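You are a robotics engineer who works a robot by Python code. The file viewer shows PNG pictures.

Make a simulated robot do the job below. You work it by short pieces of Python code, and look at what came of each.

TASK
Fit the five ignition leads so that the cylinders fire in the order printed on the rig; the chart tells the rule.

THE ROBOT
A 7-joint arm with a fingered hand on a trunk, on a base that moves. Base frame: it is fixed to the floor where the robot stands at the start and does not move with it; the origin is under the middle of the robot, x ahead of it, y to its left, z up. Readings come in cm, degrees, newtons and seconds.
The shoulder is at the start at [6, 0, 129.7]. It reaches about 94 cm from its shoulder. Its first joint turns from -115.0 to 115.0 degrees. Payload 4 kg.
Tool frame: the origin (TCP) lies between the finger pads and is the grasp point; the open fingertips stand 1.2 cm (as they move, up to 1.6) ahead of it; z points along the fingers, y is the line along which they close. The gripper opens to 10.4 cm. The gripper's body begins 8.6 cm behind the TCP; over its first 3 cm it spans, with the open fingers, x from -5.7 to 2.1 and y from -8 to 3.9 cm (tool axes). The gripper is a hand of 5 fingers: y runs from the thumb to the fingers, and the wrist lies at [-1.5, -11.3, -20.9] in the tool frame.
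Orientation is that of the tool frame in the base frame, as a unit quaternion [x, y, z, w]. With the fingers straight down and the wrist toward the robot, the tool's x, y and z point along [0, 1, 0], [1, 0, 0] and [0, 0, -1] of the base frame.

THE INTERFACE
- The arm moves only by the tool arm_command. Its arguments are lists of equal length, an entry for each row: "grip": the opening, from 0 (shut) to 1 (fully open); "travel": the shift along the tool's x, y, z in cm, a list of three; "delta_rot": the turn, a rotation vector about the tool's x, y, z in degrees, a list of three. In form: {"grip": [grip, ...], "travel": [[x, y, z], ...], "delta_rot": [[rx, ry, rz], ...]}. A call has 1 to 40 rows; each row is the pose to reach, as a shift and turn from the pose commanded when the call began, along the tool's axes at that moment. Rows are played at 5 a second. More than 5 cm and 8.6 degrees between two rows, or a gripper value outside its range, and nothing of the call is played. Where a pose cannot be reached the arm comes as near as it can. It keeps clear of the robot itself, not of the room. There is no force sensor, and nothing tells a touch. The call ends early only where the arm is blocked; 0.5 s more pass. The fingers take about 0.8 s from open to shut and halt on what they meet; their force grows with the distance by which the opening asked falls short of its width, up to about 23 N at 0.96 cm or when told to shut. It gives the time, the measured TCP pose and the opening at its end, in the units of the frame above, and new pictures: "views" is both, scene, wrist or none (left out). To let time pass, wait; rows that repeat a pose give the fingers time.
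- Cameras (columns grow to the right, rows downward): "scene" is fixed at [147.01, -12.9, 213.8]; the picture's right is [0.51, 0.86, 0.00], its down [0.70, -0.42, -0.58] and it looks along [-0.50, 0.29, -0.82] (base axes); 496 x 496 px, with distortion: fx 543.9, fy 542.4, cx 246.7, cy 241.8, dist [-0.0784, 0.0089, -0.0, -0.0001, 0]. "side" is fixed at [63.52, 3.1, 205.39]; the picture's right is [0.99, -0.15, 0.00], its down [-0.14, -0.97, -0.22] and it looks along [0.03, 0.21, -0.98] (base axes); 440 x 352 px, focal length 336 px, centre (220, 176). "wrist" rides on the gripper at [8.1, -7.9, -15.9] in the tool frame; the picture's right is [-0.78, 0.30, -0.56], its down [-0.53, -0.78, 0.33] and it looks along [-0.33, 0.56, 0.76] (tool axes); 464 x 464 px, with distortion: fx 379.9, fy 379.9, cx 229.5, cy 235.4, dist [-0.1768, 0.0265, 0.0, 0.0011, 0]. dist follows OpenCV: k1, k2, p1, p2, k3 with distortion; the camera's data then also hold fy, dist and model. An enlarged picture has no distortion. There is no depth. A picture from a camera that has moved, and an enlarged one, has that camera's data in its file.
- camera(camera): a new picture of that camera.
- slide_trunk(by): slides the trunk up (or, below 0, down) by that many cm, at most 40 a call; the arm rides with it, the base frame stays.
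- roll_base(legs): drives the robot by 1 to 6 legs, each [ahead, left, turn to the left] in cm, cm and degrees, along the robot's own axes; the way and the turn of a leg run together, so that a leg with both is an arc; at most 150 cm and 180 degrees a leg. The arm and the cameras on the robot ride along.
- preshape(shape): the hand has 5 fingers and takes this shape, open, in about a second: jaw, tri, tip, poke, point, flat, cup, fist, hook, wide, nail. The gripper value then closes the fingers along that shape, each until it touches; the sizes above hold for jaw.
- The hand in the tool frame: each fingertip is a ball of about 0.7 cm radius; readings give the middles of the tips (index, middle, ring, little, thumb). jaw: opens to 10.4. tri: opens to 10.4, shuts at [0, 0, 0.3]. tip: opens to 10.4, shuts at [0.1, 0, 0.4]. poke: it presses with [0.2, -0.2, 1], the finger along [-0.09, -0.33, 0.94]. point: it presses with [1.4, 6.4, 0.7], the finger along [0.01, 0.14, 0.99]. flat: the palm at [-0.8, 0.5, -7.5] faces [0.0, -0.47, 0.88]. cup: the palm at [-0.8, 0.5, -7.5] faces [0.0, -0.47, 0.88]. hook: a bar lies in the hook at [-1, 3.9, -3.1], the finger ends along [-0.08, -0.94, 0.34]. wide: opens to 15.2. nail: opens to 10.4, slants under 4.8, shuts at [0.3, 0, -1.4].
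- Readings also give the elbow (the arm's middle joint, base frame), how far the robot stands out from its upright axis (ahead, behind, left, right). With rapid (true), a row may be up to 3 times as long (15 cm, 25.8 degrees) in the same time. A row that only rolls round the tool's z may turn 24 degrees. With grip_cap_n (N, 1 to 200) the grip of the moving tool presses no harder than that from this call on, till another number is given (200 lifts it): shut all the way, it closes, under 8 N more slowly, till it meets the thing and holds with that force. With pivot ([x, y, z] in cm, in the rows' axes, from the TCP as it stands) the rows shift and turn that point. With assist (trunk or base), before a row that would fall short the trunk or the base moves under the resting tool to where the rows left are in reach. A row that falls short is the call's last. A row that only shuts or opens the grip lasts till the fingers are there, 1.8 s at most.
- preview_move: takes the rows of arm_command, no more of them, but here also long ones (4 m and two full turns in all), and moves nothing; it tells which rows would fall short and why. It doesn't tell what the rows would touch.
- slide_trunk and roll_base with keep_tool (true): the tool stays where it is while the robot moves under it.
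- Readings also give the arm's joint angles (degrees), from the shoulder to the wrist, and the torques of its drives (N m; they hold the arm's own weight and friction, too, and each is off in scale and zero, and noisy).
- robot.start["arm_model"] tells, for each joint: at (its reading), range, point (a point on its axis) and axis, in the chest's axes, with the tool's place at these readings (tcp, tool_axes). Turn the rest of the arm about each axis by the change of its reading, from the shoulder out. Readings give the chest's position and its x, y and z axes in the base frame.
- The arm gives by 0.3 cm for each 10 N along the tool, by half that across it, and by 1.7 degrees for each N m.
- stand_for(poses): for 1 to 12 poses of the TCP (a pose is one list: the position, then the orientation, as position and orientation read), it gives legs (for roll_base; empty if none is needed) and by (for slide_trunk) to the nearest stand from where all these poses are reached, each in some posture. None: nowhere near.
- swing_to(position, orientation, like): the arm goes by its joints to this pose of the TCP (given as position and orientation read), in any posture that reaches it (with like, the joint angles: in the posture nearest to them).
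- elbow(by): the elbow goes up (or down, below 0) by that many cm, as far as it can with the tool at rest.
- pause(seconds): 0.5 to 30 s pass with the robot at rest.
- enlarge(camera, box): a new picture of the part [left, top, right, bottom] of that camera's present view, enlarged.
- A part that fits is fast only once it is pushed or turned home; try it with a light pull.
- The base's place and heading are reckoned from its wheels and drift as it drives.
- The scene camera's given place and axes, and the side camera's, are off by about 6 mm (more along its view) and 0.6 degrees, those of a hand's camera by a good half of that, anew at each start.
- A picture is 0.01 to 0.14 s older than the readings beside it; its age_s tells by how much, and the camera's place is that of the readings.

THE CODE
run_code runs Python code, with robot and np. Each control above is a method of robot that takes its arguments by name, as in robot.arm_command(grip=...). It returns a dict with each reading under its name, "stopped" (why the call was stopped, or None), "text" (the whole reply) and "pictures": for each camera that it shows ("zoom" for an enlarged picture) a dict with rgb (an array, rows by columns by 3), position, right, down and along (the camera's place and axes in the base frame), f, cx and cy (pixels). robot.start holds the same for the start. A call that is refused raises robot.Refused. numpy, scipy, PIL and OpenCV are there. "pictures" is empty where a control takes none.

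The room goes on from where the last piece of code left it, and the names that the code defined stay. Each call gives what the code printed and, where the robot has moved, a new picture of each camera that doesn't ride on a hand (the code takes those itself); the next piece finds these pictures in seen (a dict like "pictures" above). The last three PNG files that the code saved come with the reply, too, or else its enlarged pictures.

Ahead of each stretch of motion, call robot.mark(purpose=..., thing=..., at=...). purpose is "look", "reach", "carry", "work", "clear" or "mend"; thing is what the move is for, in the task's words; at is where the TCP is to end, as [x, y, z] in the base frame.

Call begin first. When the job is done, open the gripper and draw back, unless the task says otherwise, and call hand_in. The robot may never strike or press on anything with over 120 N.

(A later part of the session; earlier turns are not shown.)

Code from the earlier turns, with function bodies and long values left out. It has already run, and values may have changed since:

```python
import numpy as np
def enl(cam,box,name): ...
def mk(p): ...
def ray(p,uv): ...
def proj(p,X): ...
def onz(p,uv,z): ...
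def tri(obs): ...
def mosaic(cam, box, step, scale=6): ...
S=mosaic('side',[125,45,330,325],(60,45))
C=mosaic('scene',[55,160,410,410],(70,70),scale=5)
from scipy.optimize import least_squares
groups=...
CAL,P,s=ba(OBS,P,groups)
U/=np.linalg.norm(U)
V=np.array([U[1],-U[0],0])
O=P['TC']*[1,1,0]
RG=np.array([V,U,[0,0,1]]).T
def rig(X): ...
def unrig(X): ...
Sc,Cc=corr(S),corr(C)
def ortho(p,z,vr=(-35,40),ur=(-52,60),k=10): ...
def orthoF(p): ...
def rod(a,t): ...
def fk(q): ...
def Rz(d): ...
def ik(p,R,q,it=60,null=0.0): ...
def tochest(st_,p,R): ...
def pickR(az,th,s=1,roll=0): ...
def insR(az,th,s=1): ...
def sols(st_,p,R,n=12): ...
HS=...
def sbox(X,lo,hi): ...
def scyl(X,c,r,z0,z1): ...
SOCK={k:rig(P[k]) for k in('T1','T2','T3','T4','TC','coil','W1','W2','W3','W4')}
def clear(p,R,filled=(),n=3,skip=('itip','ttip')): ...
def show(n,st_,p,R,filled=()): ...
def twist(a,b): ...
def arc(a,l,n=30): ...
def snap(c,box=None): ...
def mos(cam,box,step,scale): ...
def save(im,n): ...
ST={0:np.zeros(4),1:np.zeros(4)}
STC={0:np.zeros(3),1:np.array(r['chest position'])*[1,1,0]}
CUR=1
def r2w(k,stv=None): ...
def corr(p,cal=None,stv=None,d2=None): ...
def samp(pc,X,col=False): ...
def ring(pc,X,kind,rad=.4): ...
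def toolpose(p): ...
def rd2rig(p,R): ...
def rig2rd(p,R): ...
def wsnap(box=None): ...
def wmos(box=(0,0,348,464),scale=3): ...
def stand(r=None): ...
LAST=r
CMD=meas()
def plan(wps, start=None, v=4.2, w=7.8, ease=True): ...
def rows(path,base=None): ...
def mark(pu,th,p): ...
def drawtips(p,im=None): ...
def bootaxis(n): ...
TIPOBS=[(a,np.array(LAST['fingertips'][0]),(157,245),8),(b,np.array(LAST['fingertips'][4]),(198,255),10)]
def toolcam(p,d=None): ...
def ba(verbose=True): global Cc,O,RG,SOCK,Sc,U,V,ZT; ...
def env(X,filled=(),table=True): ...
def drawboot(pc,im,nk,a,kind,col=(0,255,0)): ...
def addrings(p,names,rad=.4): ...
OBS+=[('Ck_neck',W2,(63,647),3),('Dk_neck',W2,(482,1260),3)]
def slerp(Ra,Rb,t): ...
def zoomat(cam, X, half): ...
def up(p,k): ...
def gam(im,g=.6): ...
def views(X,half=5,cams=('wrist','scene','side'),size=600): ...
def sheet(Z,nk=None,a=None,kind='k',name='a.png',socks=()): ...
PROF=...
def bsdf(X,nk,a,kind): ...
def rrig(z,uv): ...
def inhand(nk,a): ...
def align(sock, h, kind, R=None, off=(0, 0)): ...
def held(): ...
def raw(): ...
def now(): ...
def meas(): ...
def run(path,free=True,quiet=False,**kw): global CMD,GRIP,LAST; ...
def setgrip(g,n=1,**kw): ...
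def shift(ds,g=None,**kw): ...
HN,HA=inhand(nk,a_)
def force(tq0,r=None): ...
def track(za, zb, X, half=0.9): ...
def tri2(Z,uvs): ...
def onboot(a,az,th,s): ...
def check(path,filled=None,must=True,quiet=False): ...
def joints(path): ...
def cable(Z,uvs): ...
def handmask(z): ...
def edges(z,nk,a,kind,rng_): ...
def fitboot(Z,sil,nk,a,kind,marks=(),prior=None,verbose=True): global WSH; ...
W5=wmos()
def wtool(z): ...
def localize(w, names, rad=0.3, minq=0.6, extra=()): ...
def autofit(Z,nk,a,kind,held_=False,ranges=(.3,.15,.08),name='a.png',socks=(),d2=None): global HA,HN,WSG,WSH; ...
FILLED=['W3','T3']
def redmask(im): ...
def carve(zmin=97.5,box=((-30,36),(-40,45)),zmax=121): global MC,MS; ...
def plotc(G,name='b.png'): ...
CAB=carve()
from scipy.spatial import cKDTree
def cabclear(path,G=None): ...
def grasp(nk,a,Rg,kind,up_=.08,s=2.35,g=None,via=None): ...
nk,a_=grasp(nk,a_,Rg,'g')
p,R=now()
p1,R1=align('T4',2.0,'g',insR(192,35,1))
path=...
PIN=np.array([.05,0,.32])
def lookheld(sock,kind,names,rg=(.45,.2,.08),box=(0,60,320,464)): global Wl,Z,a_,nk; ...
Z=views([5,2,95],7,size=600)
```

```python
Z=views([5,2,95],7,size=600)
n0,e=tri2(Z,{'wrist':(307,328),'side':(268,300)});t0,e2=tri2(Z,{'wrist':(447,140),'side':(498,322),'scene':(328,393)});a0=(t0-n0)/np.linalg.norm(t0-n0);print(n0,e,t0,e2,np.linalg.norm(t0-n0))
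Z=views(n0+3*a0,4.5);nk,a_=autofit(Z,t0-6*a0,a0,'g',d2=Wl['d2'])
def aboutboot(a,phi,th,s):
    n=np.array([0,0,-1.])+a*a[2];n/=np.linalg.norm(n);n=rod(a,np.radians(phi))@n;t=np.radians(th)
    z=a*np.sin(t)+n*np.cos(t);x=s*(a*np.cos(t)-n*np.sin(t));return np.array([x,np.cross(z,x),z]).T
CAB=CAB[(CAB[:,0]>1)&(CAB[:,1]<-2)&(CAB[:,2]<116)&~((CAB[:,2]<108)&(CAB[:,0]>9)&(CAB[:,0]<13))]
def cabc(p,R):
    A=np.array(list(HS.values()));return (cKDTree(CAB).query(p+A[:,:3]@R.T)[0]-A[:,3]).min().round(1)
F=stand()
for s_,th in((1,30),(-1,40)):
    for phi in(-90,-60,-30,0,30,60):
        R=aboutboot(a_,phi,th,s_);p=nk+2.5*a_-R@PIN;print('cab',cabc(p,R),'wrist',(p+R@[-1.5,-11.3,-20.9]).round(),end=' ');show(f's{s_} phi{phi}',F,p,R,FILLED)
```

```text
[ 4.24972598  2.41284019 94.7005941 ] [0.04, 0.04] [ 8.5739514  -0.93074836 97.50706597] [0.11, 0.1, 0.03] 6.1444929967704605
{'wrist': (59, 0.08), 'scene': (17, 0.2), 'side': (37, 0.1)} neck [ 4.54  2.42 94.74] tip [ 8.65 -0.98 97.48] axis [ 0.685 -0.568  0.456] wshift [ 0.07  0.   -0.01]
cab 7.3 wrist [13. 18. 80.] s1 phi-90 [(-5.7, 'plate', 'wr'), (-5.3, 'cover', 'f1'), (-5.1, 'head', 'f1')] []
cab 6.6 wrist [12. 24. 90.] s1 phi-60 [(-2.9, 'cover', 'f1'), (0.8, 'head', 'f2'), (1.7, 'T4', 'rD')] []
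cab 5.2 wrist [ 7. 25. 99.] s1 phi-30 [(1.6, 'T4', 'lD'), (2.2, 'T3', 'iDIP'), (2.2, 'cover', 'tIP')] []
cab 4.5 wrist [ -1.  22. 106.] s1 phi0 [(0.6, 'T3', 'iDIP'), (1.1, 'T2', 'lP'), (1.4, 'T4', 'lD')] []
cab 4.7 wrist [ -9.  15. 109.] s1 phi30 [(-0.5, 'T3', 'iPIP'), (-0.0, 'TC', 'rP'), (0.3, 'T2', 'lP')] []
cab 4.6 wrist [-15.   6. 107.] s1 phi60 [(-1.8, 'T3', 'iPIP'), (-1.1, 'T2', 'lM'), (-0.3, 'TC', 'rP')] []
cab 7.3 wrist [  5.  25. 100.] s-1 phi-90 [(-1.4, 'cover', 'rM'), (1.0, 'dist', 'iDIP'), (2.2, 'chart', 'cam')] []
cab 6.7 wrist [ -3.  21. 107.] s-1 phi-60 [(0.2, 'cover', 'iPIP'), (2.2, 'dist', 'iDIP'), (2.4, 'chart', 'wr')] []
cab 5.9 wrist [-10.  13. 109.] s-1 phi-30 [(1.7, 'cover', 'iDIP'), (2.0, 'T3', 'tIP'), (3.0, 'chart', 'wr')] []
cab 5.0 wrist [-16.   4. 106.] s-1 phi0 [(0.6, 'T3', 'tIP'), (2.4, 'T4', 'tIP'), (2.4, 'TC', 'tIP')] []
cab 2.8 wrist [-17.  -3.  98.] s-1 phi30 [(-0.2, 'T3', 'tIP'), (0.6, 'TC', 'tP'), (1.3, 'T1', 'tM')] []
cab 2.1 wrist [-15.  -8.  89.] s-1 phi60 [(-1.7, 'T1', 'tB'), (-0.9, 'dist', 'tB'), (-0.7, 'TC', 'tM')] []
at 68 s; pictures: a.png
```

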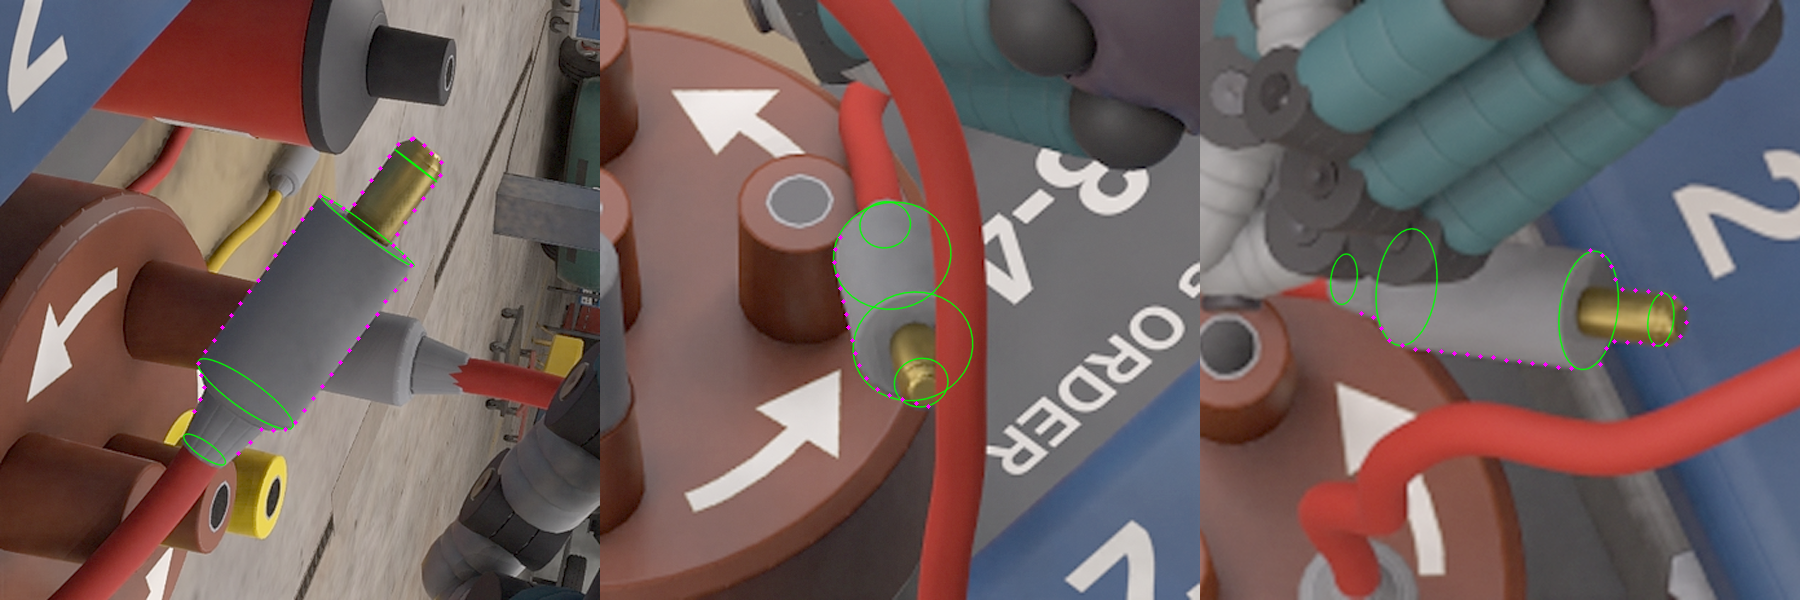

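```python
for F2 in((66,8,180,129.75),(66,16,180,129.75),(66,24,180,129.75)):
    print(F2)
    for phi in(-30,-18):
        R=aboutboot(a_,phi,32,1);show(f' Dg {phi}',F2,nk+2.5*a_-R@PIN,R,FILLED)
    R=insR(190,32,1);show(' T4',F2,SOCK['T4']+[0,0,1.8]-R@PIN,R,FILLED)
    for s_,th,h in((-1,45,180),(1,35,150),(1,35,120)):
        R=insR(h,th,s_);show(f' W4 {s_} {h}',F2,SOCK['W4']+[0,0,1.8]-R@PIN,R,FILLED)
```

```text
(66, 8, 180, 129.75)
 Dg -30 [(1.4, 'T4', 'lD'), (2.0, 'dist', 'lD'), (2.1, 'cover', 'tIP')] [(37, [34, 103, 41, 45, 37, 78, -80]), (35, [31, 101, 32, 45, 46, 80, -83])]
 Dg -18 [(1.4, 'T4', 'lD'), (1.5, 'T3', 'iDIP'), (1.7, 'T2', 'lP')] [(31, [25, 97, 23, 42, -132, -82, 106]), (29, [21, 95, 13, 42, -121, -85, 103])]
 T4 [(1.6, 'T3', 'iDIP'), (2.6, 'T4', 'iDIP'), (2.7, 'cover', 'cam')] [(60, [26, 73, 17, 92, -83, -45, -55]), (59, [14, 71, 3, 92, -74, -56, -52])]
 W4 -1 180 [(1.2, 'cover', 'lP'), (3.7, 'W3', 'iPIP'), (5.8, 'head', 'lP')] [(49, [-45, 72, 7, 87, 104, -65, 36]), (46, [-42, 72, 11, 87, 101, -68, 37])]
 W4 1 150 [(1.7, 'cover', 'iDIP'), (5.5, 'W3', 'tIP'), (6.4, 'head', 'iDIP')] [(42, [-66, 74, -26, 109, 31, -48, -43]), (42, [-11, 76, 31, 109, 19, -73, -97])]
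 W4 1 120 [(1.7, 'cover', 'iDIP'), (6.4, 'head', 'iDIP'), (7.4, 'W3', 'tIP')] [(54, [-57, 71, -9, 94, 81, -51, -83]), (53, [-58, 71, -11, 94, 82, -49, -82])]
(66, 16, 180, 129.75)
 Dg -30 [(1.4, 'T4', 'lD'), (2.0, 'dist', 'lD'), (2.1, 'cover', 'tIP')] [(48, [31, 104, 48, 51, 33, 67, -81]), (40, [23, 98, 28, 51, 58, 74, -89])]
 Dg -18 [(1.4, 'T4', 'lD'), (1.5, 'T3', 'iDIP'), (1.7, 'T2', 'lP')] [(46, [26, 99, 42, 48, 31, 68, -70]), (41, [35, 114, 78, 48, -15, 66, -52])]
 T4 [(1.6, 'T3', 'iDIP'), (2.6, 'T4', 'iDIP'), (2.7, 'cover', 'cam')] [(58, [2, 70, 1, 94, -61, -55, -55]), (58, [14, 72, 15, 94, -67, -45, -61])]
 W4 -1 180 [(1.2, 'cover', 'lP'), (3.7, 'W3', 'iPIP'), (5.8, 'head', 'lP')] [(40, [-48, 77, 13, 72, 107, -74, 29]), (32, [-40, 80, 26, 72, 95, -82, 30])]
 W4 1 150 [(1.7, 'cover', 'iDIP'), (5.5, 'W3', 'tIP'), (6.4, 'head', 'iDIP')] [(52, [-43, 70, 7, 99, 39, -58, -81]), (47, [-27, 75, 26, 99, 32, -67, -96])]
 W4 1 120 [(1.7, 'cover', 'iDIP'), (6.4, 'head', 'iDIP'), (7.4, 'W3', 'tIP')] [(48, [-47, 75, 12, 80, -101, 66, 83]), (47, [-65, 75, -13, 80, 99, -49, -97])]
(66, 24, 180, 129.75)
 Dg -30 [(1.4, 'T4', 'lD'), (2.0, 'dist', 'lD'), (2.1, 'cover', 'tIP')] [(49, [25, 105, 51, 54, 36, 59, -83]), (38, [31, 116, 74, 54, 2, 54, -68])]
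 Dg -18 [(1.4, 'T4', 'lD'), (1.5, 'T3', 'iDIP'), (1.7, 'T2', 'lP')] [(48, [17, 97, 37, 50, 43, 63, -74]), (43, [27, 112, 74, 50, -6, 57, -54])]
 T4 [(1.6, 'T3', 'iDIP'), (2.6, 'T4', 'iDIP'), (2.7, 'cover', 'cam')] [(59, [4, 73, 17, 92, -55, -42, -66]), (59, [-2, 71, 9, 92, -52, -48, -61])]
 W4 -1 180 [(1.2, 'cover', 'lP'), (3.7, 'W3', 'iPIP'), (5.8, 'head', 'lP')] [(28, [-49, 86, 24, 52, 101, -86, 20]), (18, [-41, 92, 44, 52, 82, -96, 21])]
 W4 1 150 [(1.7, 'cover', 'iDIP'), (5.5, 'W3', 'tIP'), (6.4, 'head', 'iDIP')] [(54, [-41, 75, 20, 86, 46, -60, -98]), (33, [-48, 73, 11, 86, -130, 55, 87])]
 W4 1 120 [(1.7, 'cover', 'iDIP'), (6.4, 'head', 'iDIP'), (7.4, 'W3', 'tIP')] [(52, [-59, 80, 3, 62, 96, -63, -109]), (50, [-58, 80, 5, 62, 94, -64, -109])]
at 68 s; pictures: none, as the robot has not moved
```

```python
Rg=aboutboot(a_,-26,32,1);pg=nk+2.45*a_-Rg@PIN
mark('mend','grey boot of lead 4 that slipped from the pinch',pg)
def newstand(r):
    global CUR,LAST,CMD
    A,t=r2w(CUR);k=CUR+1;STC[k]=np.array(r['chest position'])*[1,1,0];ST[k]=np.r_[A@STC[k]+t-STC[k],ST[CUR][3]];CUR=k;LAST=r;CMD=raw()
s_=stand();leg=np.round(twist(s_[:3],(66.3,15.5,s_[2])),1).tolist();print(leg)
r=robot.roll_base(legs=[leg],keep_tool=True);print(r['text'])
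newstand(r);print(np.round(stand(),1),now()[0])
W6=wmos((0,30,320,464),3);addrings(W6,['T1','T2','TC','coil'],.9)
Z=views(nk+3*a_,4.5);sheet(Z,nk,a_,'g',socks=['T2','TC'])
```

```text
[3.3, -22.0, 0.0]
t: 73.3
position: [63.17, 31.37, 99.39]
orientation: [0.862, 0.21, -0.438, 0.149]
gripper_width: 0.0
shape: tip
fingertips: [[0.22, 0.31, 0.33], [-0.86, -0.18, -5.79], [-2.46, -0.4, -6.65], [-3.7, -0.61, -6.97], [-0.33, -0.36, 0.2]]
joint angles: [-4.6, 65.2, -8.2, 94.3, -65.5, -61.8, -39.7]
joint torques: [-1.95, -20.35, -0.14, -2.47, 0.38, -1.0, 0.15]
elbow: [84.37, 49.87, 144.13]
trunk travel left (down, up): [-87.7, 11.3]
robot x, y, heading: [119.86, 62.94, -163.5]
stands out: [65.2, 27.6, 27.6, 27.6]
chest position: [119.54, 63.09, 129.64]
chest axes: [[-0.9588, -0.2841, -0.0019], [0.2841, -0.9588, -0.0008], [-0.0016, -0.0013, 1.0]]
[ 66.3  15.7 178.9 129.6] [ 2.92278859  2.69820878 99.37854324]
T1 [ 0. 10.] 0.85; T2 [ 0.1 12.2] 0.8; TC [ 0.4 12.1] 0.8; coil [-0.2  6.4] 0.55;
at 73 s; pictures: scene, side, a.png
```

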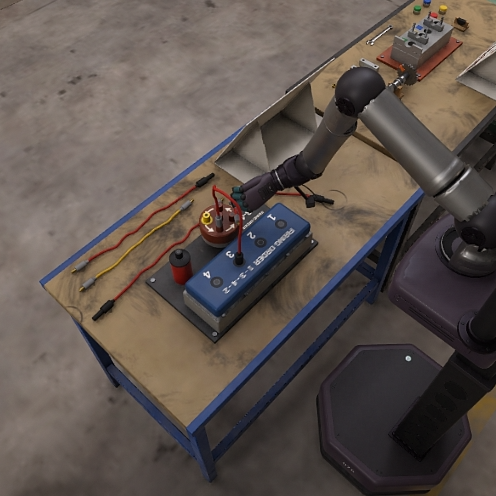

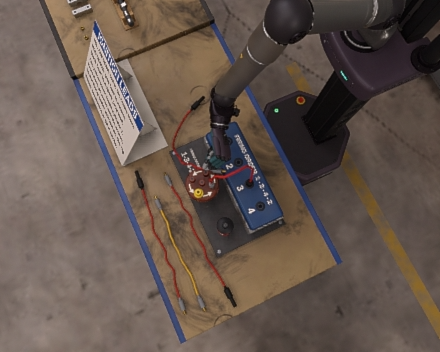

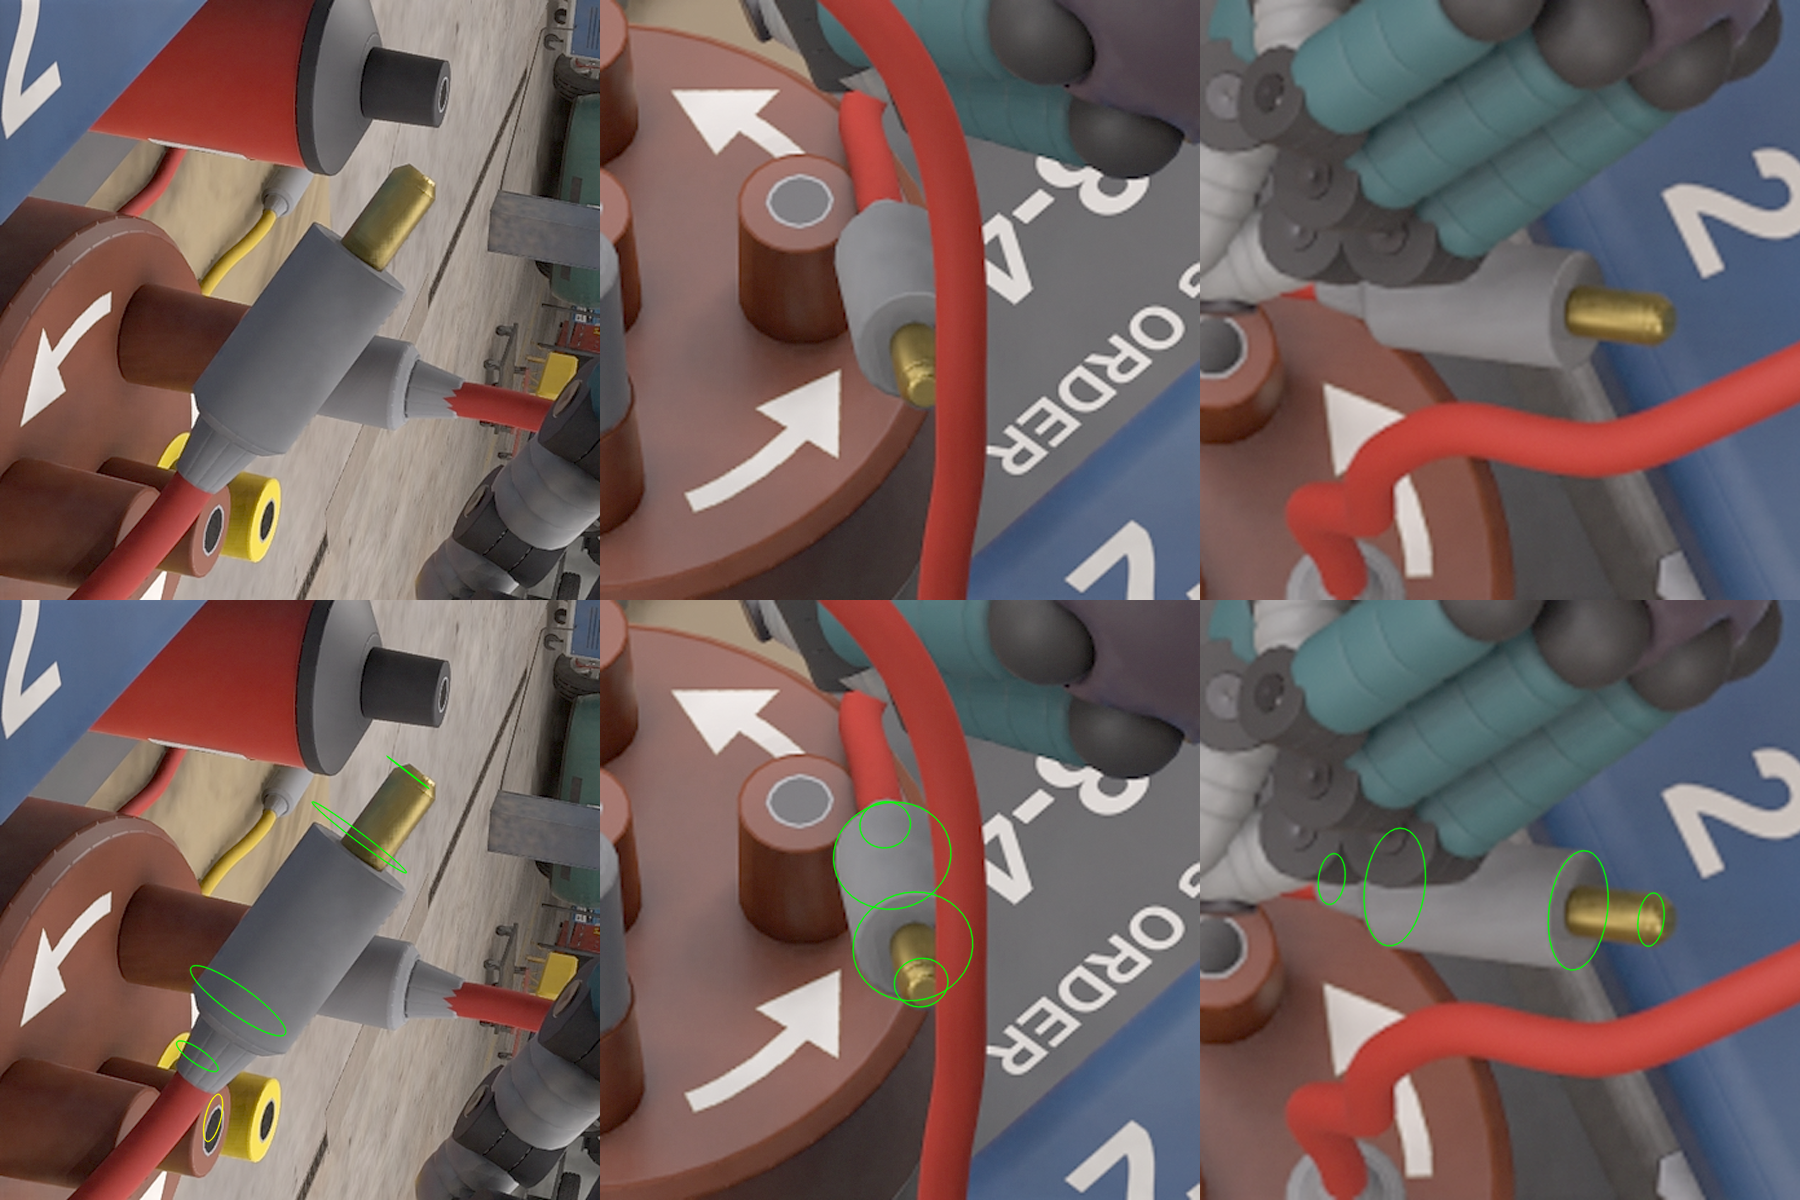

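```python
STP={0:(np.zeros(4),[.01]*4),1:(np.zeros(4),[5,5,.05,4]),2:(ST[2].copy(),[.4,.4,.05,.3])}
def ba(verbose=True):
    names=sorted({o[0] for o in OBS});cams=['side','scene','wrist'];sts=sorted(ST)
    pics={id(o[1]):o[1] for o in OBS};wp=[i for i,p in pics.items() if p['cam']=='wrist']
    x0=np.concatenate([CAL[c] for c in cams]+[ST[k] for k in sts]+[pics[i].get('d2',np.zeros(6)) for i in wp]+[P[n] for n in names])
    n1=18+4*len(sts);n2=n1+6*len(wp);ix={n:i for i,n in enumerate(names)}
    D={i:(np.array([ix[o[0]] for o in OBS if o[1] is p]),np.array([o[2] for o in OBS if o[1] is p],float),np.array([o[3] for o in OBS if o[1] is p],float)) for i,p in pics.items()}
    def un(x):return {c:x[6*i:6*i+6] for i,c in enumerate(cams)},dict(zip(sts,x[18:n1].reshape(-1,4))),dict(zip(wp,x[n1:n2].reshape(-1,6))),x[n2:].reshape(-1,3)
    cache={}
    def f(x,parts=False):
        cal,stv,d2,X=un(x);r=[]
        for i,p in pics.items():
            a,uv,sg=D[i];key=np.concatenate([cal[p['cam']],stv.get(p.get('st'),[]),d2.get(i,[]),X[a].ravel()]).tobytes()
            if (i,key) not in cache:cache[i,key]=((proj(corr(p,cal,stv,d2.get(i)),X[a])-uv)/sg[:,None]).ravel()
            r.append(cache[i,key])
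        r.append(np.concatenate([(proj(toolcam(p,cal['wrist']),Xt)[0]-uv)/sg for p,Xt,uv,sg in TIPOBS]))
        if parts:return [round(float(np.sqrt((a**2).mean())),1) for a in r]
        for c in cams:r.append(cal[c]/((.55 if c=='wrist' else 1)*np.array([.45,.45,.7,.45,.45,.45])))
        for k in sts:r.append((stv[k]-STP[k][0])/STP[k][1])
        for i in wp:r.append(d2[i]/[.08,.08,.08,.07,.07,.07])
        for g,sg in groups:
            z=np.array([X[ix[n],2] for n in g]);r.append((z-z.mean())/sg)
        r.append([(np.linalg.norm(X[ix['W1']]-X[ix['W4']])-25.5)/.03])
        return np.concatenate(r)
    s=least_squares(f,x0,loss='soft_l1',x_scale='jac',max_nfev=20);cal,stv,d2,X=un(s.x)
    CAL.update(cal);ST.update(stv);P.update(dict(zip(names,X)))
    for i in wp:pics[i]['d2']=d2[i]
    global U,V,O,RG,SOCK,Sc,Cc,ZT
    U=P['W1']-P['W4'];U[2]=0;U/=np.linalg.norm(U);V=np.array([U[1],-U[0],0]);O=P['TC']*[1,1,0];RG=np.array([V,U,[0,0,1]]).T
    SOCK={k:rig(P[k]) for k in SOCK};Sc,Cc=corr(S),corr(C);ZT=SOCK['W1'][2]-12.55
    if verbose:print('cost',round(s.cost,1),f(s.x,True),'wrist',CAL['wrist'].round(2),'stand',ST[CUR].round(2),'zT',P['TC'][2].round(2),'zW',P['W1'][2].round(2),'last d2',d2[wp[-1]].round(2))
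for w in(W5,Wl):OBS+=[(k,w,uv,.8) for k,uv in w['ob']]
ba()
nk,a_=autofit(Z,nk,a_,'g',d2=W6['d2'])
Rg=aboutboot(a_,-26,32,1);pg=nk+2.45*a_-Rg@PIN;ng=Rg[:,2];pre=pg-3.6*(ng-.45*a_)
p,R=now();path=plan([([4,6,102],slerp(R,Rg,.3),.2),(pre+[0,2.5,2],slerp(R,Rg,.8),.3),(pre,Rg,.33,1.5)]);check(path,must=False);cabclear(path);print(joints(path)[::3].round(),pre,pg)
```

```text
cost 22.9 [0.4, 0.4, 0.5, 0.5, 0.4, 0.1, 0.1, 0.2, 0.2, 0.5] wrist [ 0.16  0.09 -0.32  0.15  0.31 -0.04] stand [ 1.32 -2.29 -0.   -0.84] zT 93.52 zW 92.5 last d2 [-0.02 -0.03 -0.01 -0.01  0.   -0.01]
{'wrist': (58, 0.07), 'scene': (17, 0.21), 'side': (36, 0.11)} neck [ 4.52  2.43 94.75] tip [ 8.64 -0.97 97.48] axis [ 0.686 -0.567  0.455] wshift [ 0.03 -0.01 -0.01]
17 rows; clearance [(2.8, 'T3', 'iDIP', 0), (3.9, 'T3', 'iDIP', 1)] | every row is in reach
cable: 3.9rP 4.6iDIP 5.2iDIP 5.8iDIP 6.1iDIP 6.2iDIP 6.3iDIP 6.4iDIP 6.5iDIP 6.6iDIP 6.7iDIP 6.7iDIP 6.8iDIP 6.4iDIP 5.8iDIP 5.5iDIP 5.4iDIP
[[ -4.  65.  -8.  94. -68. -62. -34.   0.]
 [  0.  63. -10.  88. -83. -66.  -1.   0.]
 [  2.  67. -11.  79. -91. -73.  26.   0.]
 [  5.  73. -10.  70. -94. -81.  50.   0.]
 [  7.  82.  -8.  60. -95. -87.  73.   0.]
 [  8.  90.  -5.  51. -93. -90.  91.   0.]] [ 5.74336749  3.29921542 98.27757287] [ 6.05089695  1.30845689 95.96548986]
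at 73 s; pictures: scene, side, a.png
```

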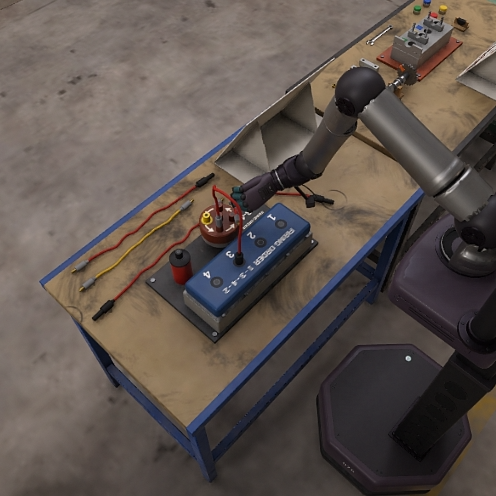

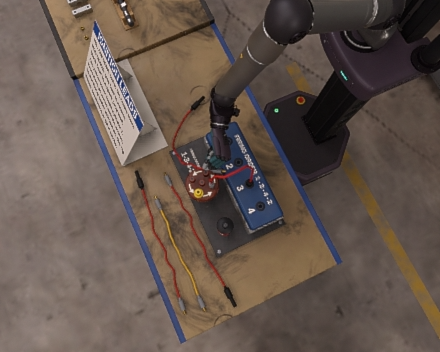

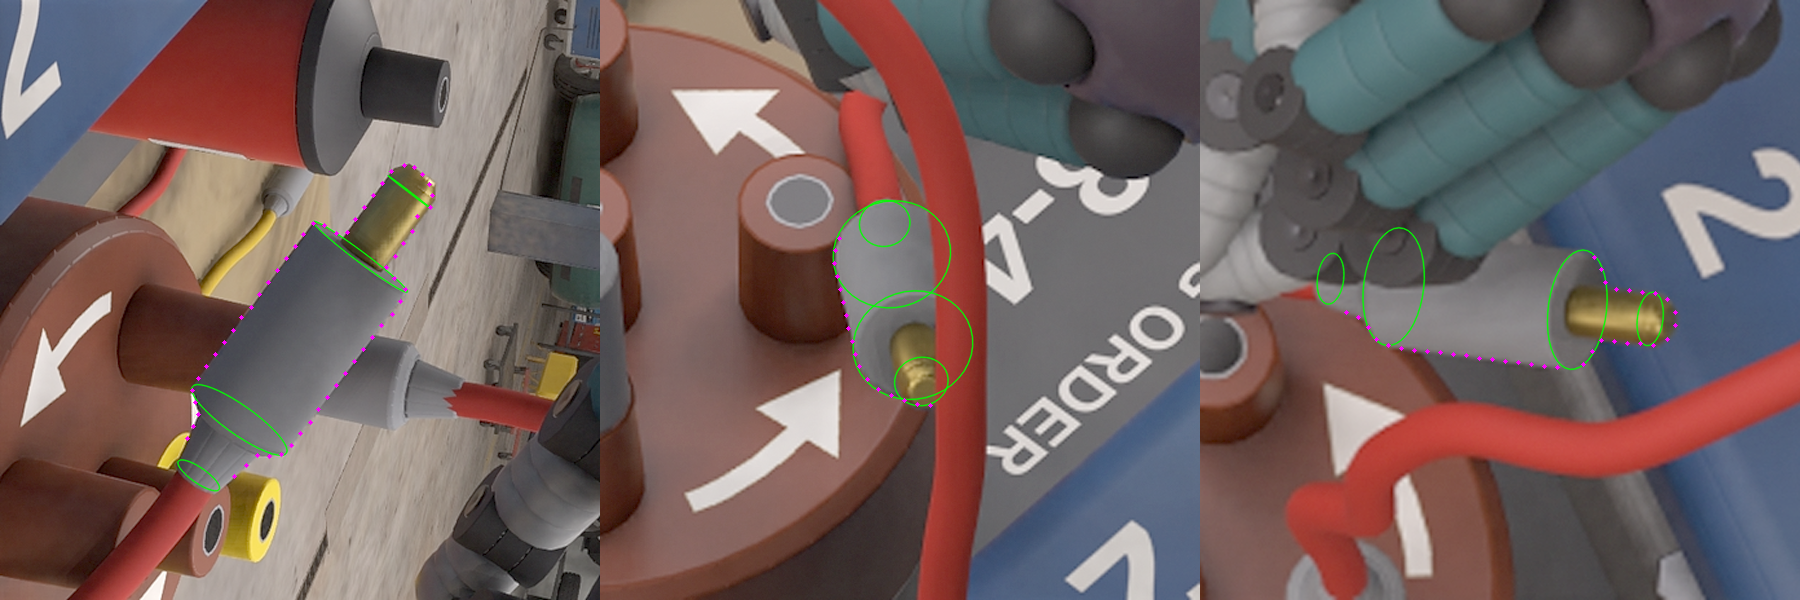

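```python
check(path);run(path)
Wl=wmos((0,30,320,464),3);d2=localize(Wl,['T1','T2','T4','TC','W2','coil'],.5)
Z=views(nk+3*a_,4.5);nk,a_=autofit(Z,nk,a_,'g',d2=d2 if len(Wl['ob'])>1 else None)
```

```text
17 rows; clearance [(2.8, 'T3', 'iDIP', 0), (3.9, 'T3', 'iDIP', 1)] | every row is in reach
t 77.4 at [ 5.69  3.39 98.29] err [-0.05  0.09  0.01] [ 0.17 -0.14  0.07] w 3.56 tips [-0.05, 2.37, 0.33] [-0.02, -2.49, 0.34] q [8, 91, -6, 51, -92, -90, 93] tq [-1.51, -23.66, 0.55, -3.47, 0.82, -0.98, 0.04]
T1 [  8.  -11.1] 0.25; T4 [16.1 11.1] 0.06; TC [14.3 -8. ] 0.08; coil [-2.4  1.4] 0.71; 
d2 [ 0.05 -0.03  0.   -0.02 -0.03 -0.  ] res [ 0.2 -0.1] sd [0.058 0.052 0.08 ] tool - cmd [-0.08  0.11  0.05]
{'wrist': (48, 0.05), 'scene': (17, 0.28), 'side': (54, 0.08)} neck [ 4.52  2.42 94.71] tip [ 8.66 -0.97 97.42] axis [ 0.691 -0.565  0.451] wshift [-0.06  0.04 -0.  ]
at 77 s; pictures: scene, side, a.png
```

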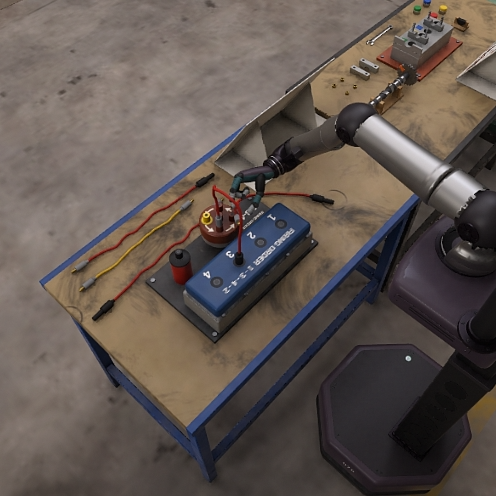

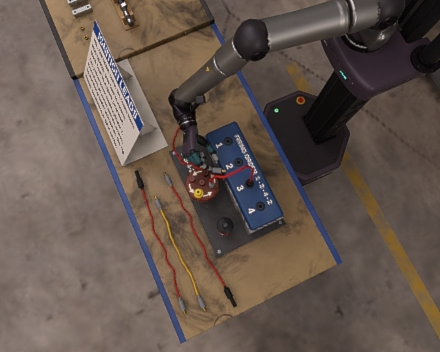

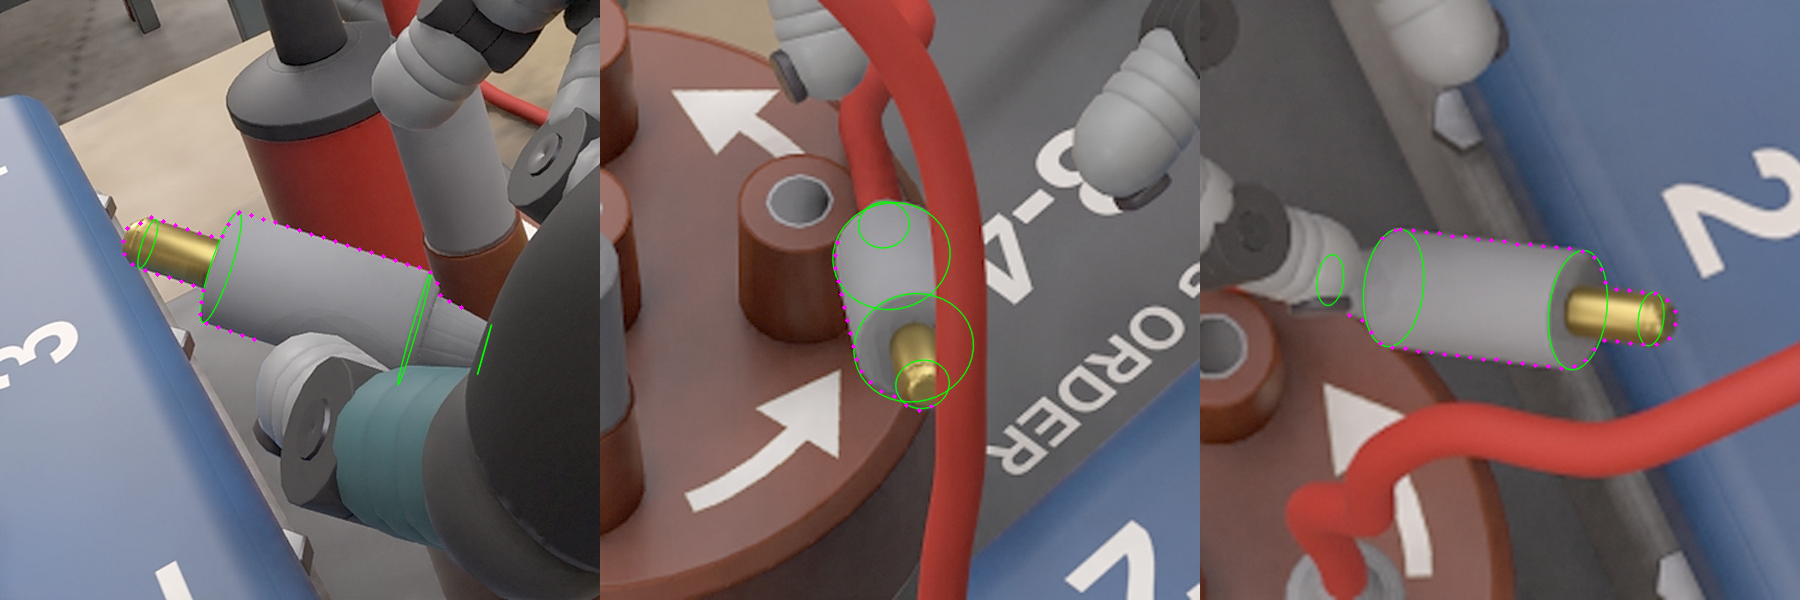

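```python
def sync(Z):
    global CMD
    p=wtool(Z['wrist'])[0]+WSH;print('sync',(p-now()[0]).round(2));CMD=rig2rd(p,now()[1])
def grasp(nk,a,Rg,kind,deep=.1,s=2.4,g=None):
    g=g or (.27 if kind=='g' else .31);n=Rg[:,2]-a*(a@Rg[:,2]);n/=np.linalg.norm(n);pg=nk+s*a-Rg@PIN+deep*n
    path=plan([(pg-1.5*n,Rg,g,2),(pg,Rg,g,.9)]);check(path);run(path+[(pg,Rg,0)],free=False)
    Z=views(nk+3*a,4.5);return autofit(Z,nk,a,kind,True)
sync(Z)
nk,a_=grasp(nk,a_,aboutboot(a_,-26,32,1),'g',.12)
```

```text
sync [-0.06  0.14  0.03]
5 rows; clearance [(1.3, 'T4', 'rD', 4), (1.5, 'T4', 'rD', 3)] | every row is in reach
t 80.5 at [ 6.18  1.15 95.74] err [ 0.16 -0.12 -0.06] [ 0.15 -0.41 -0.27] w 1.4 tips [0.65, 1.28, 0.39] [-0.01, -1.16, 0.2] q [6, 94, -5, 49, -90, -88, 92] tq [-1.41, -23.08, 1.02, -3.52, 0.69, -1.15, 0.09]
{'wrist': (25, 0.33), 'scene': (1, 0.6), 'side': (21, 0.16)} neck [ 4.59  2.38 94.65] tip [ 8.82 -0.82 97.46] axis [ 0.705 -0.533  0.468] wshift [0.01 0.02 0.  ]
pinch s 2.74 off [ 0.06 -0.05 -0.11] axis in tool [ 0.864 -0.029  0.503] tipline 0.234
at 81 s; pictures: scene, side, a.png
```

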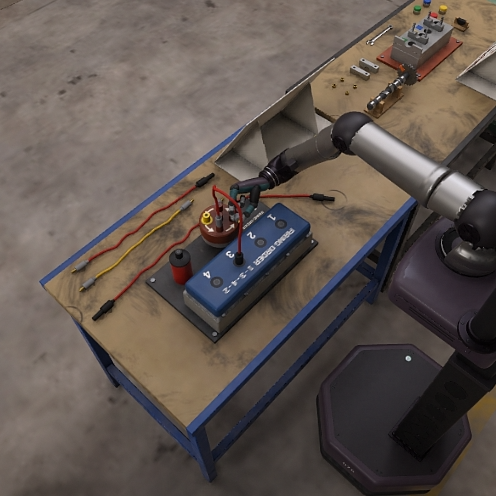

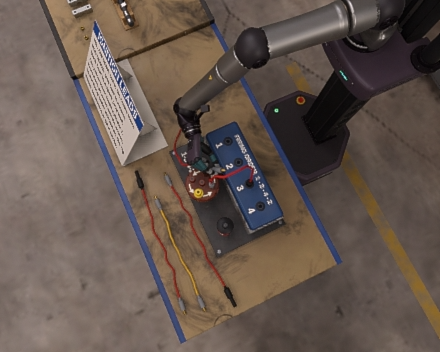

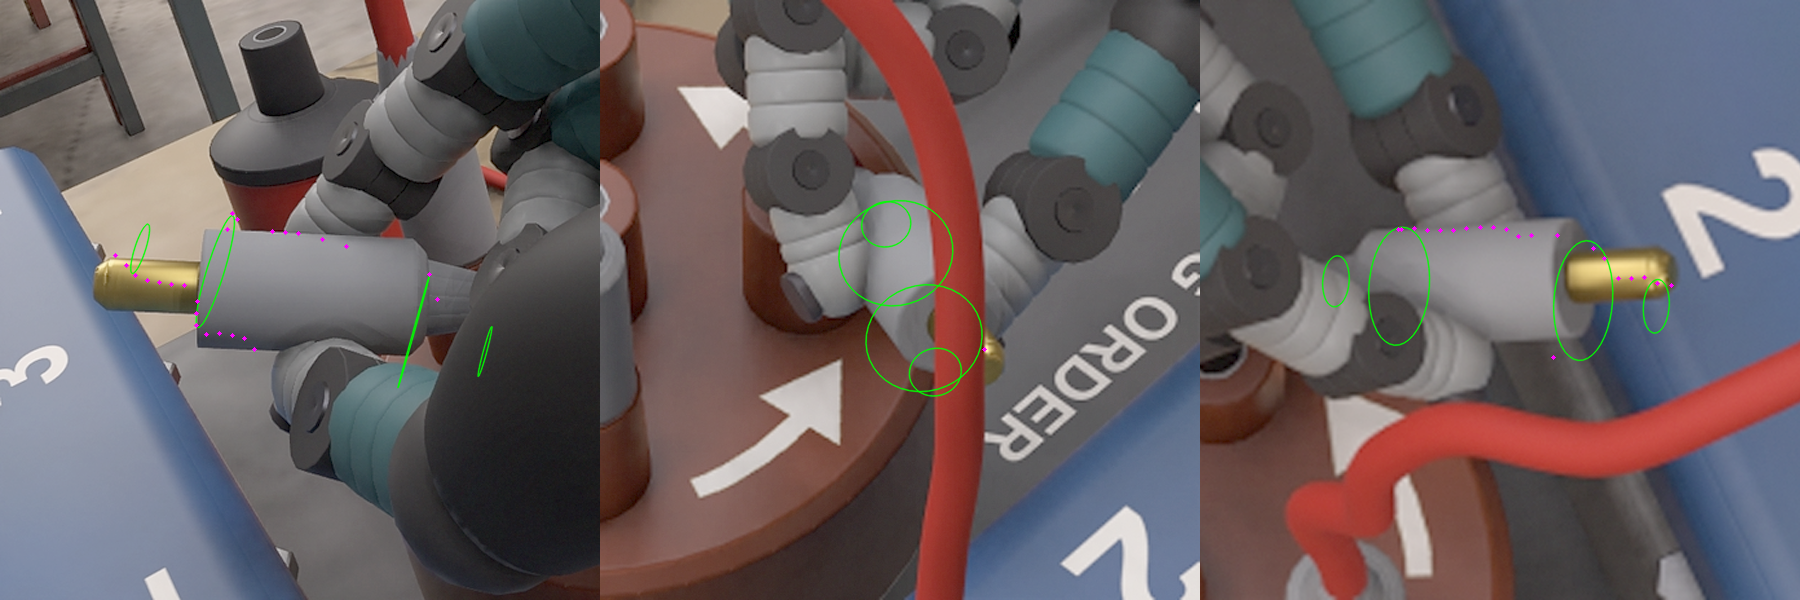

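```python
def guess(s=2.5):
    p,R=now();ti,tt=np.array(LAST['fingertips'][0]),np.array(LAST['fingertips'][4]);tl=(ti-tt)/np.linalg.norm(ti-tt);b=HA-tl*(tl@HA);b/=np.linalg.norm(b)
    return p+R@((ti+tt)/2-s*b),R@b
nk,a_=guess(2.7);Z=views(nk+3*a_,4.5);nk,a_=autofit(Z,nk,a_,'g',True,(.45,.2,.08),name='b.png')
setgrip(0,2,grip_cap_n=11)
nk,a_=guess(2.7);Z=views(nk+3*a_,4.5);nk,a_=autofit(Z,nk,a_,'g',True,(.45,.2,.08))
```

```text
{'wrist': (17, 0.29), 'scene': (8, 0.33), 'side': (35, 0.12)} neck [ 4.13  2.4  95.41] tip [ 9.08 -0.61 96.97] axis [ 0.825 -0.502  0.26 ] wshift [-0.01  0.02 -0.01]
pinch s 2.85 off [ 0.22  0.02 -0.26] axis in tool [ 0.757 -0.214  0.617] tipline 0.038
t 82.4 at [ 6.19  1.13 95.75] err [ 0.16 -0.13 -0.05] [ 0.14 -0.39 -0.24] w 1.35 tips [0.1, 1.18, 0.32] [0.21, -1.23, 0.24] q [6, 94, -5, 49, -90, -88, 92] tq [-1.38, -23.2, 0.84, -3.93, 0.73, -1.03, 0.04]
{'wrist': (16, 0.33), 'scene': (1, 0.05), 'side': (39, 0.18)} neck [ 4.14  2.75 94.82] tip [ 8.7  -0.52 96.96] axis [ 0.758 -0.545  0.357] wshift [ 0.07  0.01 -0.  ]
pinch s 3.13 off [ 0.17  0.01 -0.23] axis in tool [ 0.806 -0.104  0.583] tipline -0.121
at 83 s; pictures: scene, side, b.png, a.png
```

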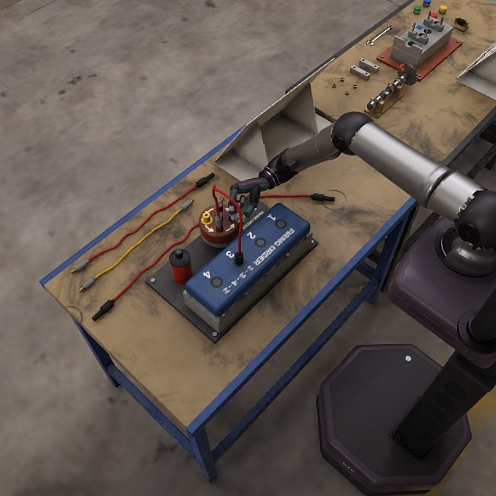

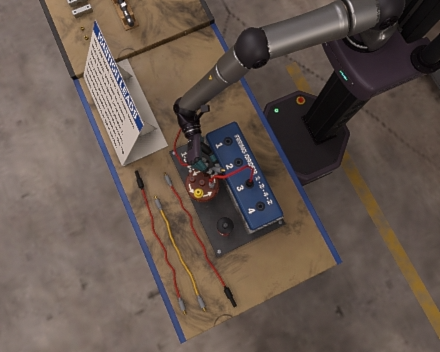

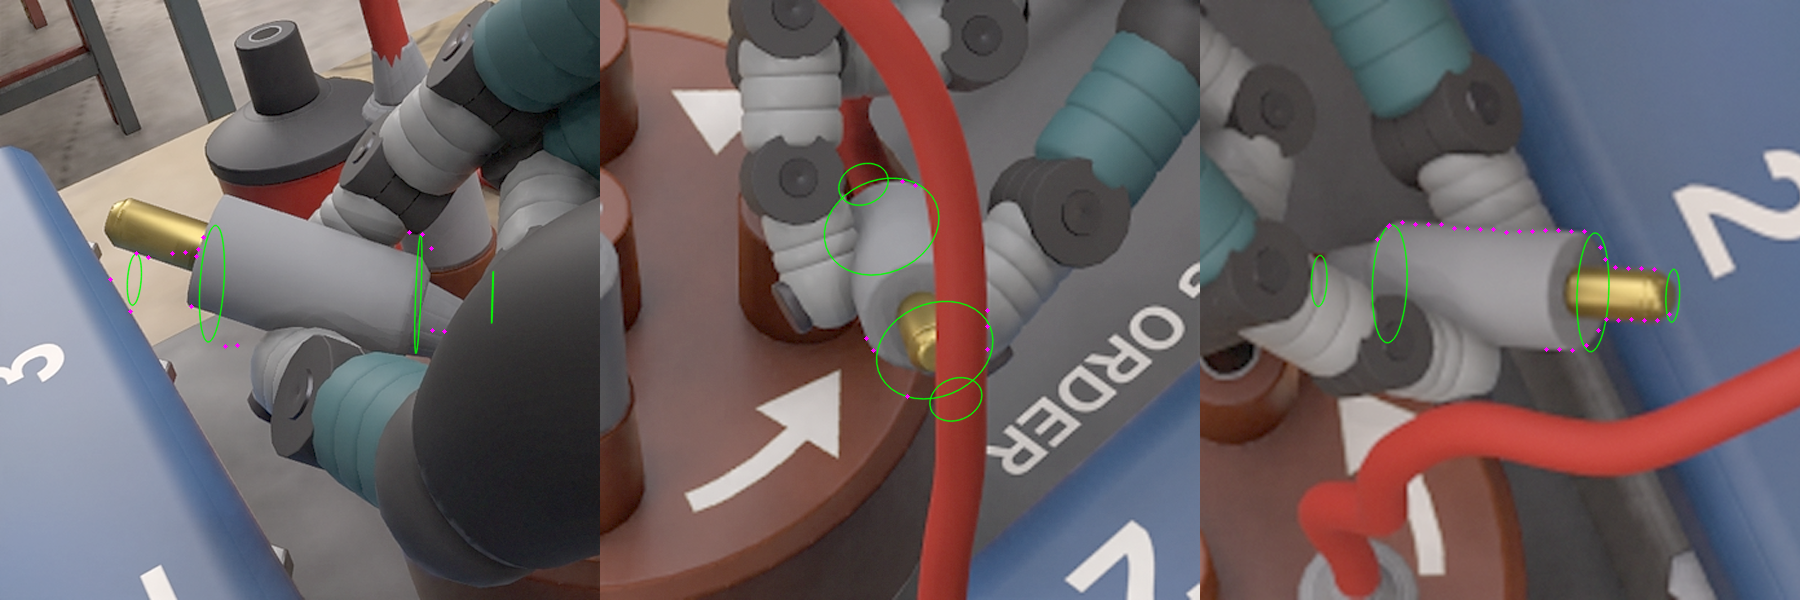

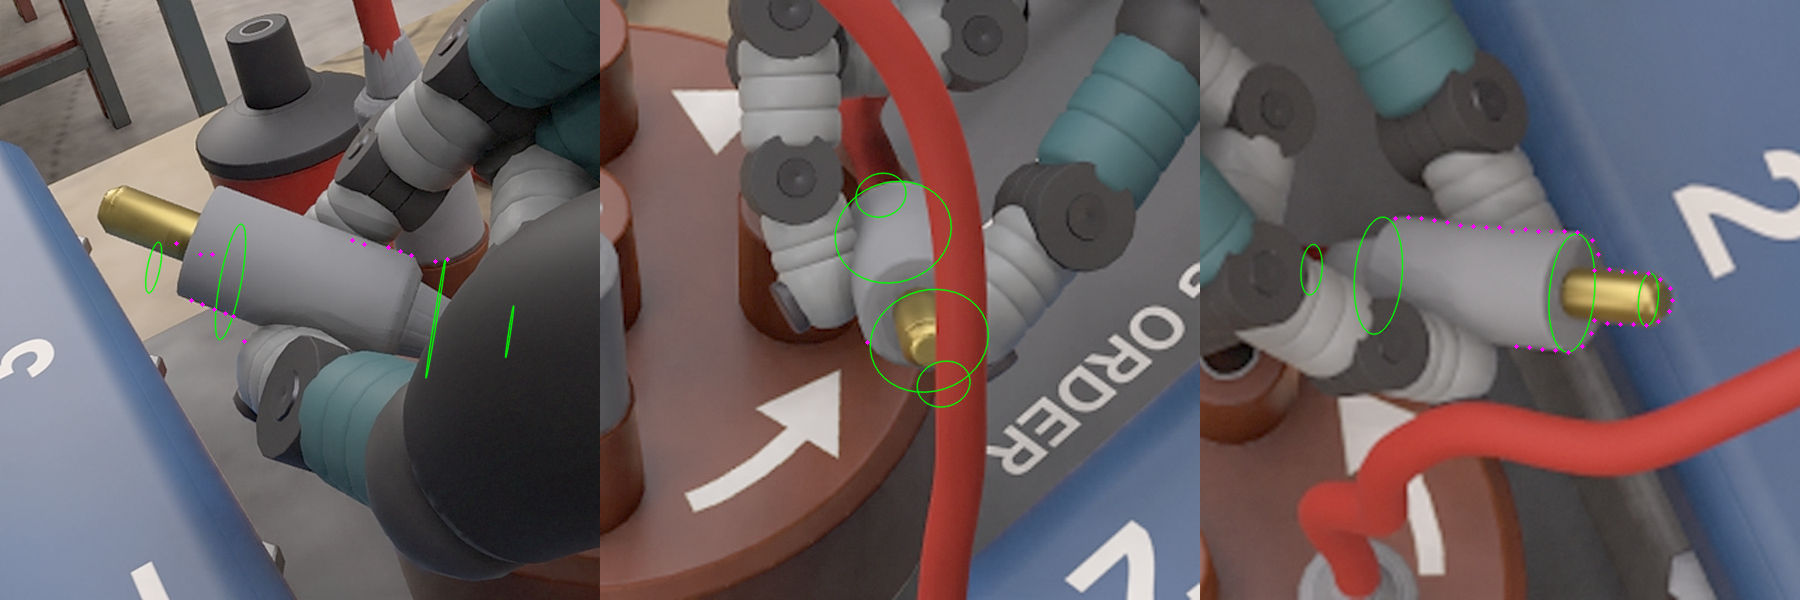

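```python
def fromtip(Z,uvs,kind):
    pw,Rw_=wtool(Z['wrist']);tm=pw+Rw_@(np.array(LAST['fingertips'][0])+LAST['fingertips'][4])/2
    if len(uvs)>1:t0,e=tri2(Z,uvs)
    else:
        c,v=rrig(Z['wrist'],uvs['wrist']);L=PROF[kind][-1,0]-2.6;b=(tm-c)@v;d=np.sqrt(max(0,L*L-((tm-c)@(tm-c)-b*b)));t0=min([c+v*(b-d),c+v*(b+d)],key=lambda x:abs((x-tm)@Rw_[:,1]));e=0
    a=(t0-tm)/np.linalg.norm(t0-tm);print('tip',t0.round(2),e,np.linalg.norm(t0-tm).round(2));return t0-PROF[kind][-1,0]*a,a
nk,a_=fromtip(Z,{'wrist':(100,203),'side':(470,298),'scene':(322,347)},'g');nk,a_=autofit(Z,nk,a_,'g',True,(.35,.2,.08))
p,R=now();p1,R1=align('T4',2.0,'g',insR(188,32,1));print(clear(*align('T4',-2.3,'g',R1),FILLED))
path=plan([(p+[.3,2,3.5],slerp(R,R1,.06),0,1.5),([6,7,103],slerp(R,R1,.4),0,2),([4.5,5,102.3],slerp(R,R1,.8),0,2),(p1+[.2,.3,.9],R1,0,2),(p1,R1,0,1.2)],w=6.5);check(path,must=False);cabclear(path);print(joints(path)[::4].round())
print([( (q+Rq@(HN+6*HA)).round(1).tolist()) for q,Rq,g in path[::3]])
```

```text
tip [ 8.54 -0.71 98.1 ] [0.14, 0.01, 0.15] 3.55
{'wrist': (38, 0.06), 'scene': (6, 0.35), 'side': (39, 0.13)} neck [ 4.51  2.52 94.92] tip [ 8.49 -0.7  98.05] axis [ 0.662 -0.537  0.523] wshift [-0.18  0.02  0.02]
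pinch s 2.46 off [ 0.26  0.11 -0.51] axis in tool [0.885 0.026 0.465] tipline 0.001
[(1.2, 'T3', 'iDIP'), (1.2, 'cover', 'cam'), (2.0, 'T4', 'iDIP')]
24 rows; clearance [(1.7, 'T3', 'iDIP', 22), (1.7, 'T3', 'iDIP', 23)] | every row is in reach
cable: 5.0iPIP 4.9iPIP 4.9iDIP 5.3iDIP 5.9iDIP 6.6iDIP 7.1iDIP 7.5itip 7.8itip 7.8itip 7.7iDIP 7.6iDIP 7.3iDIP 7.0iDIP 6.6iDIP 6.3iDIP 5.9iDIP 5.5iDIP 5.0iDIP 4.5iDIP 4.0iDIP 3.3rP 3.0rP 2.9rP
[[  6.  93.  -6.  50. -91. -89.  90.   0.]
 [  6.  80.  -9.  63. -93. -87.  75.   0.]
 [  4.  70. -12.  75. -93. -81.  51.   0.]
 [  1.  63. -13.  86. -88. -71.  23.   0.]
 [ -3.  59. -11.  95. -76. -62.  -9.   0.]
 [ -7.  62. -10.  99. -57. -61. -45.   0.]]
[[8.6, -0.3, 98.7], [9.2, 1.8, 101.6], [9.4, 3.9, 102.6], [9.2, 5.0, 102.2], [8.5, 4.9, 100.9], [7.3, 4.5, 99.7], [5.5, 4.0, 98.5], [2.7, 2.8, 96.4]]
at 83 s; pictures: scene, side, a.png
```

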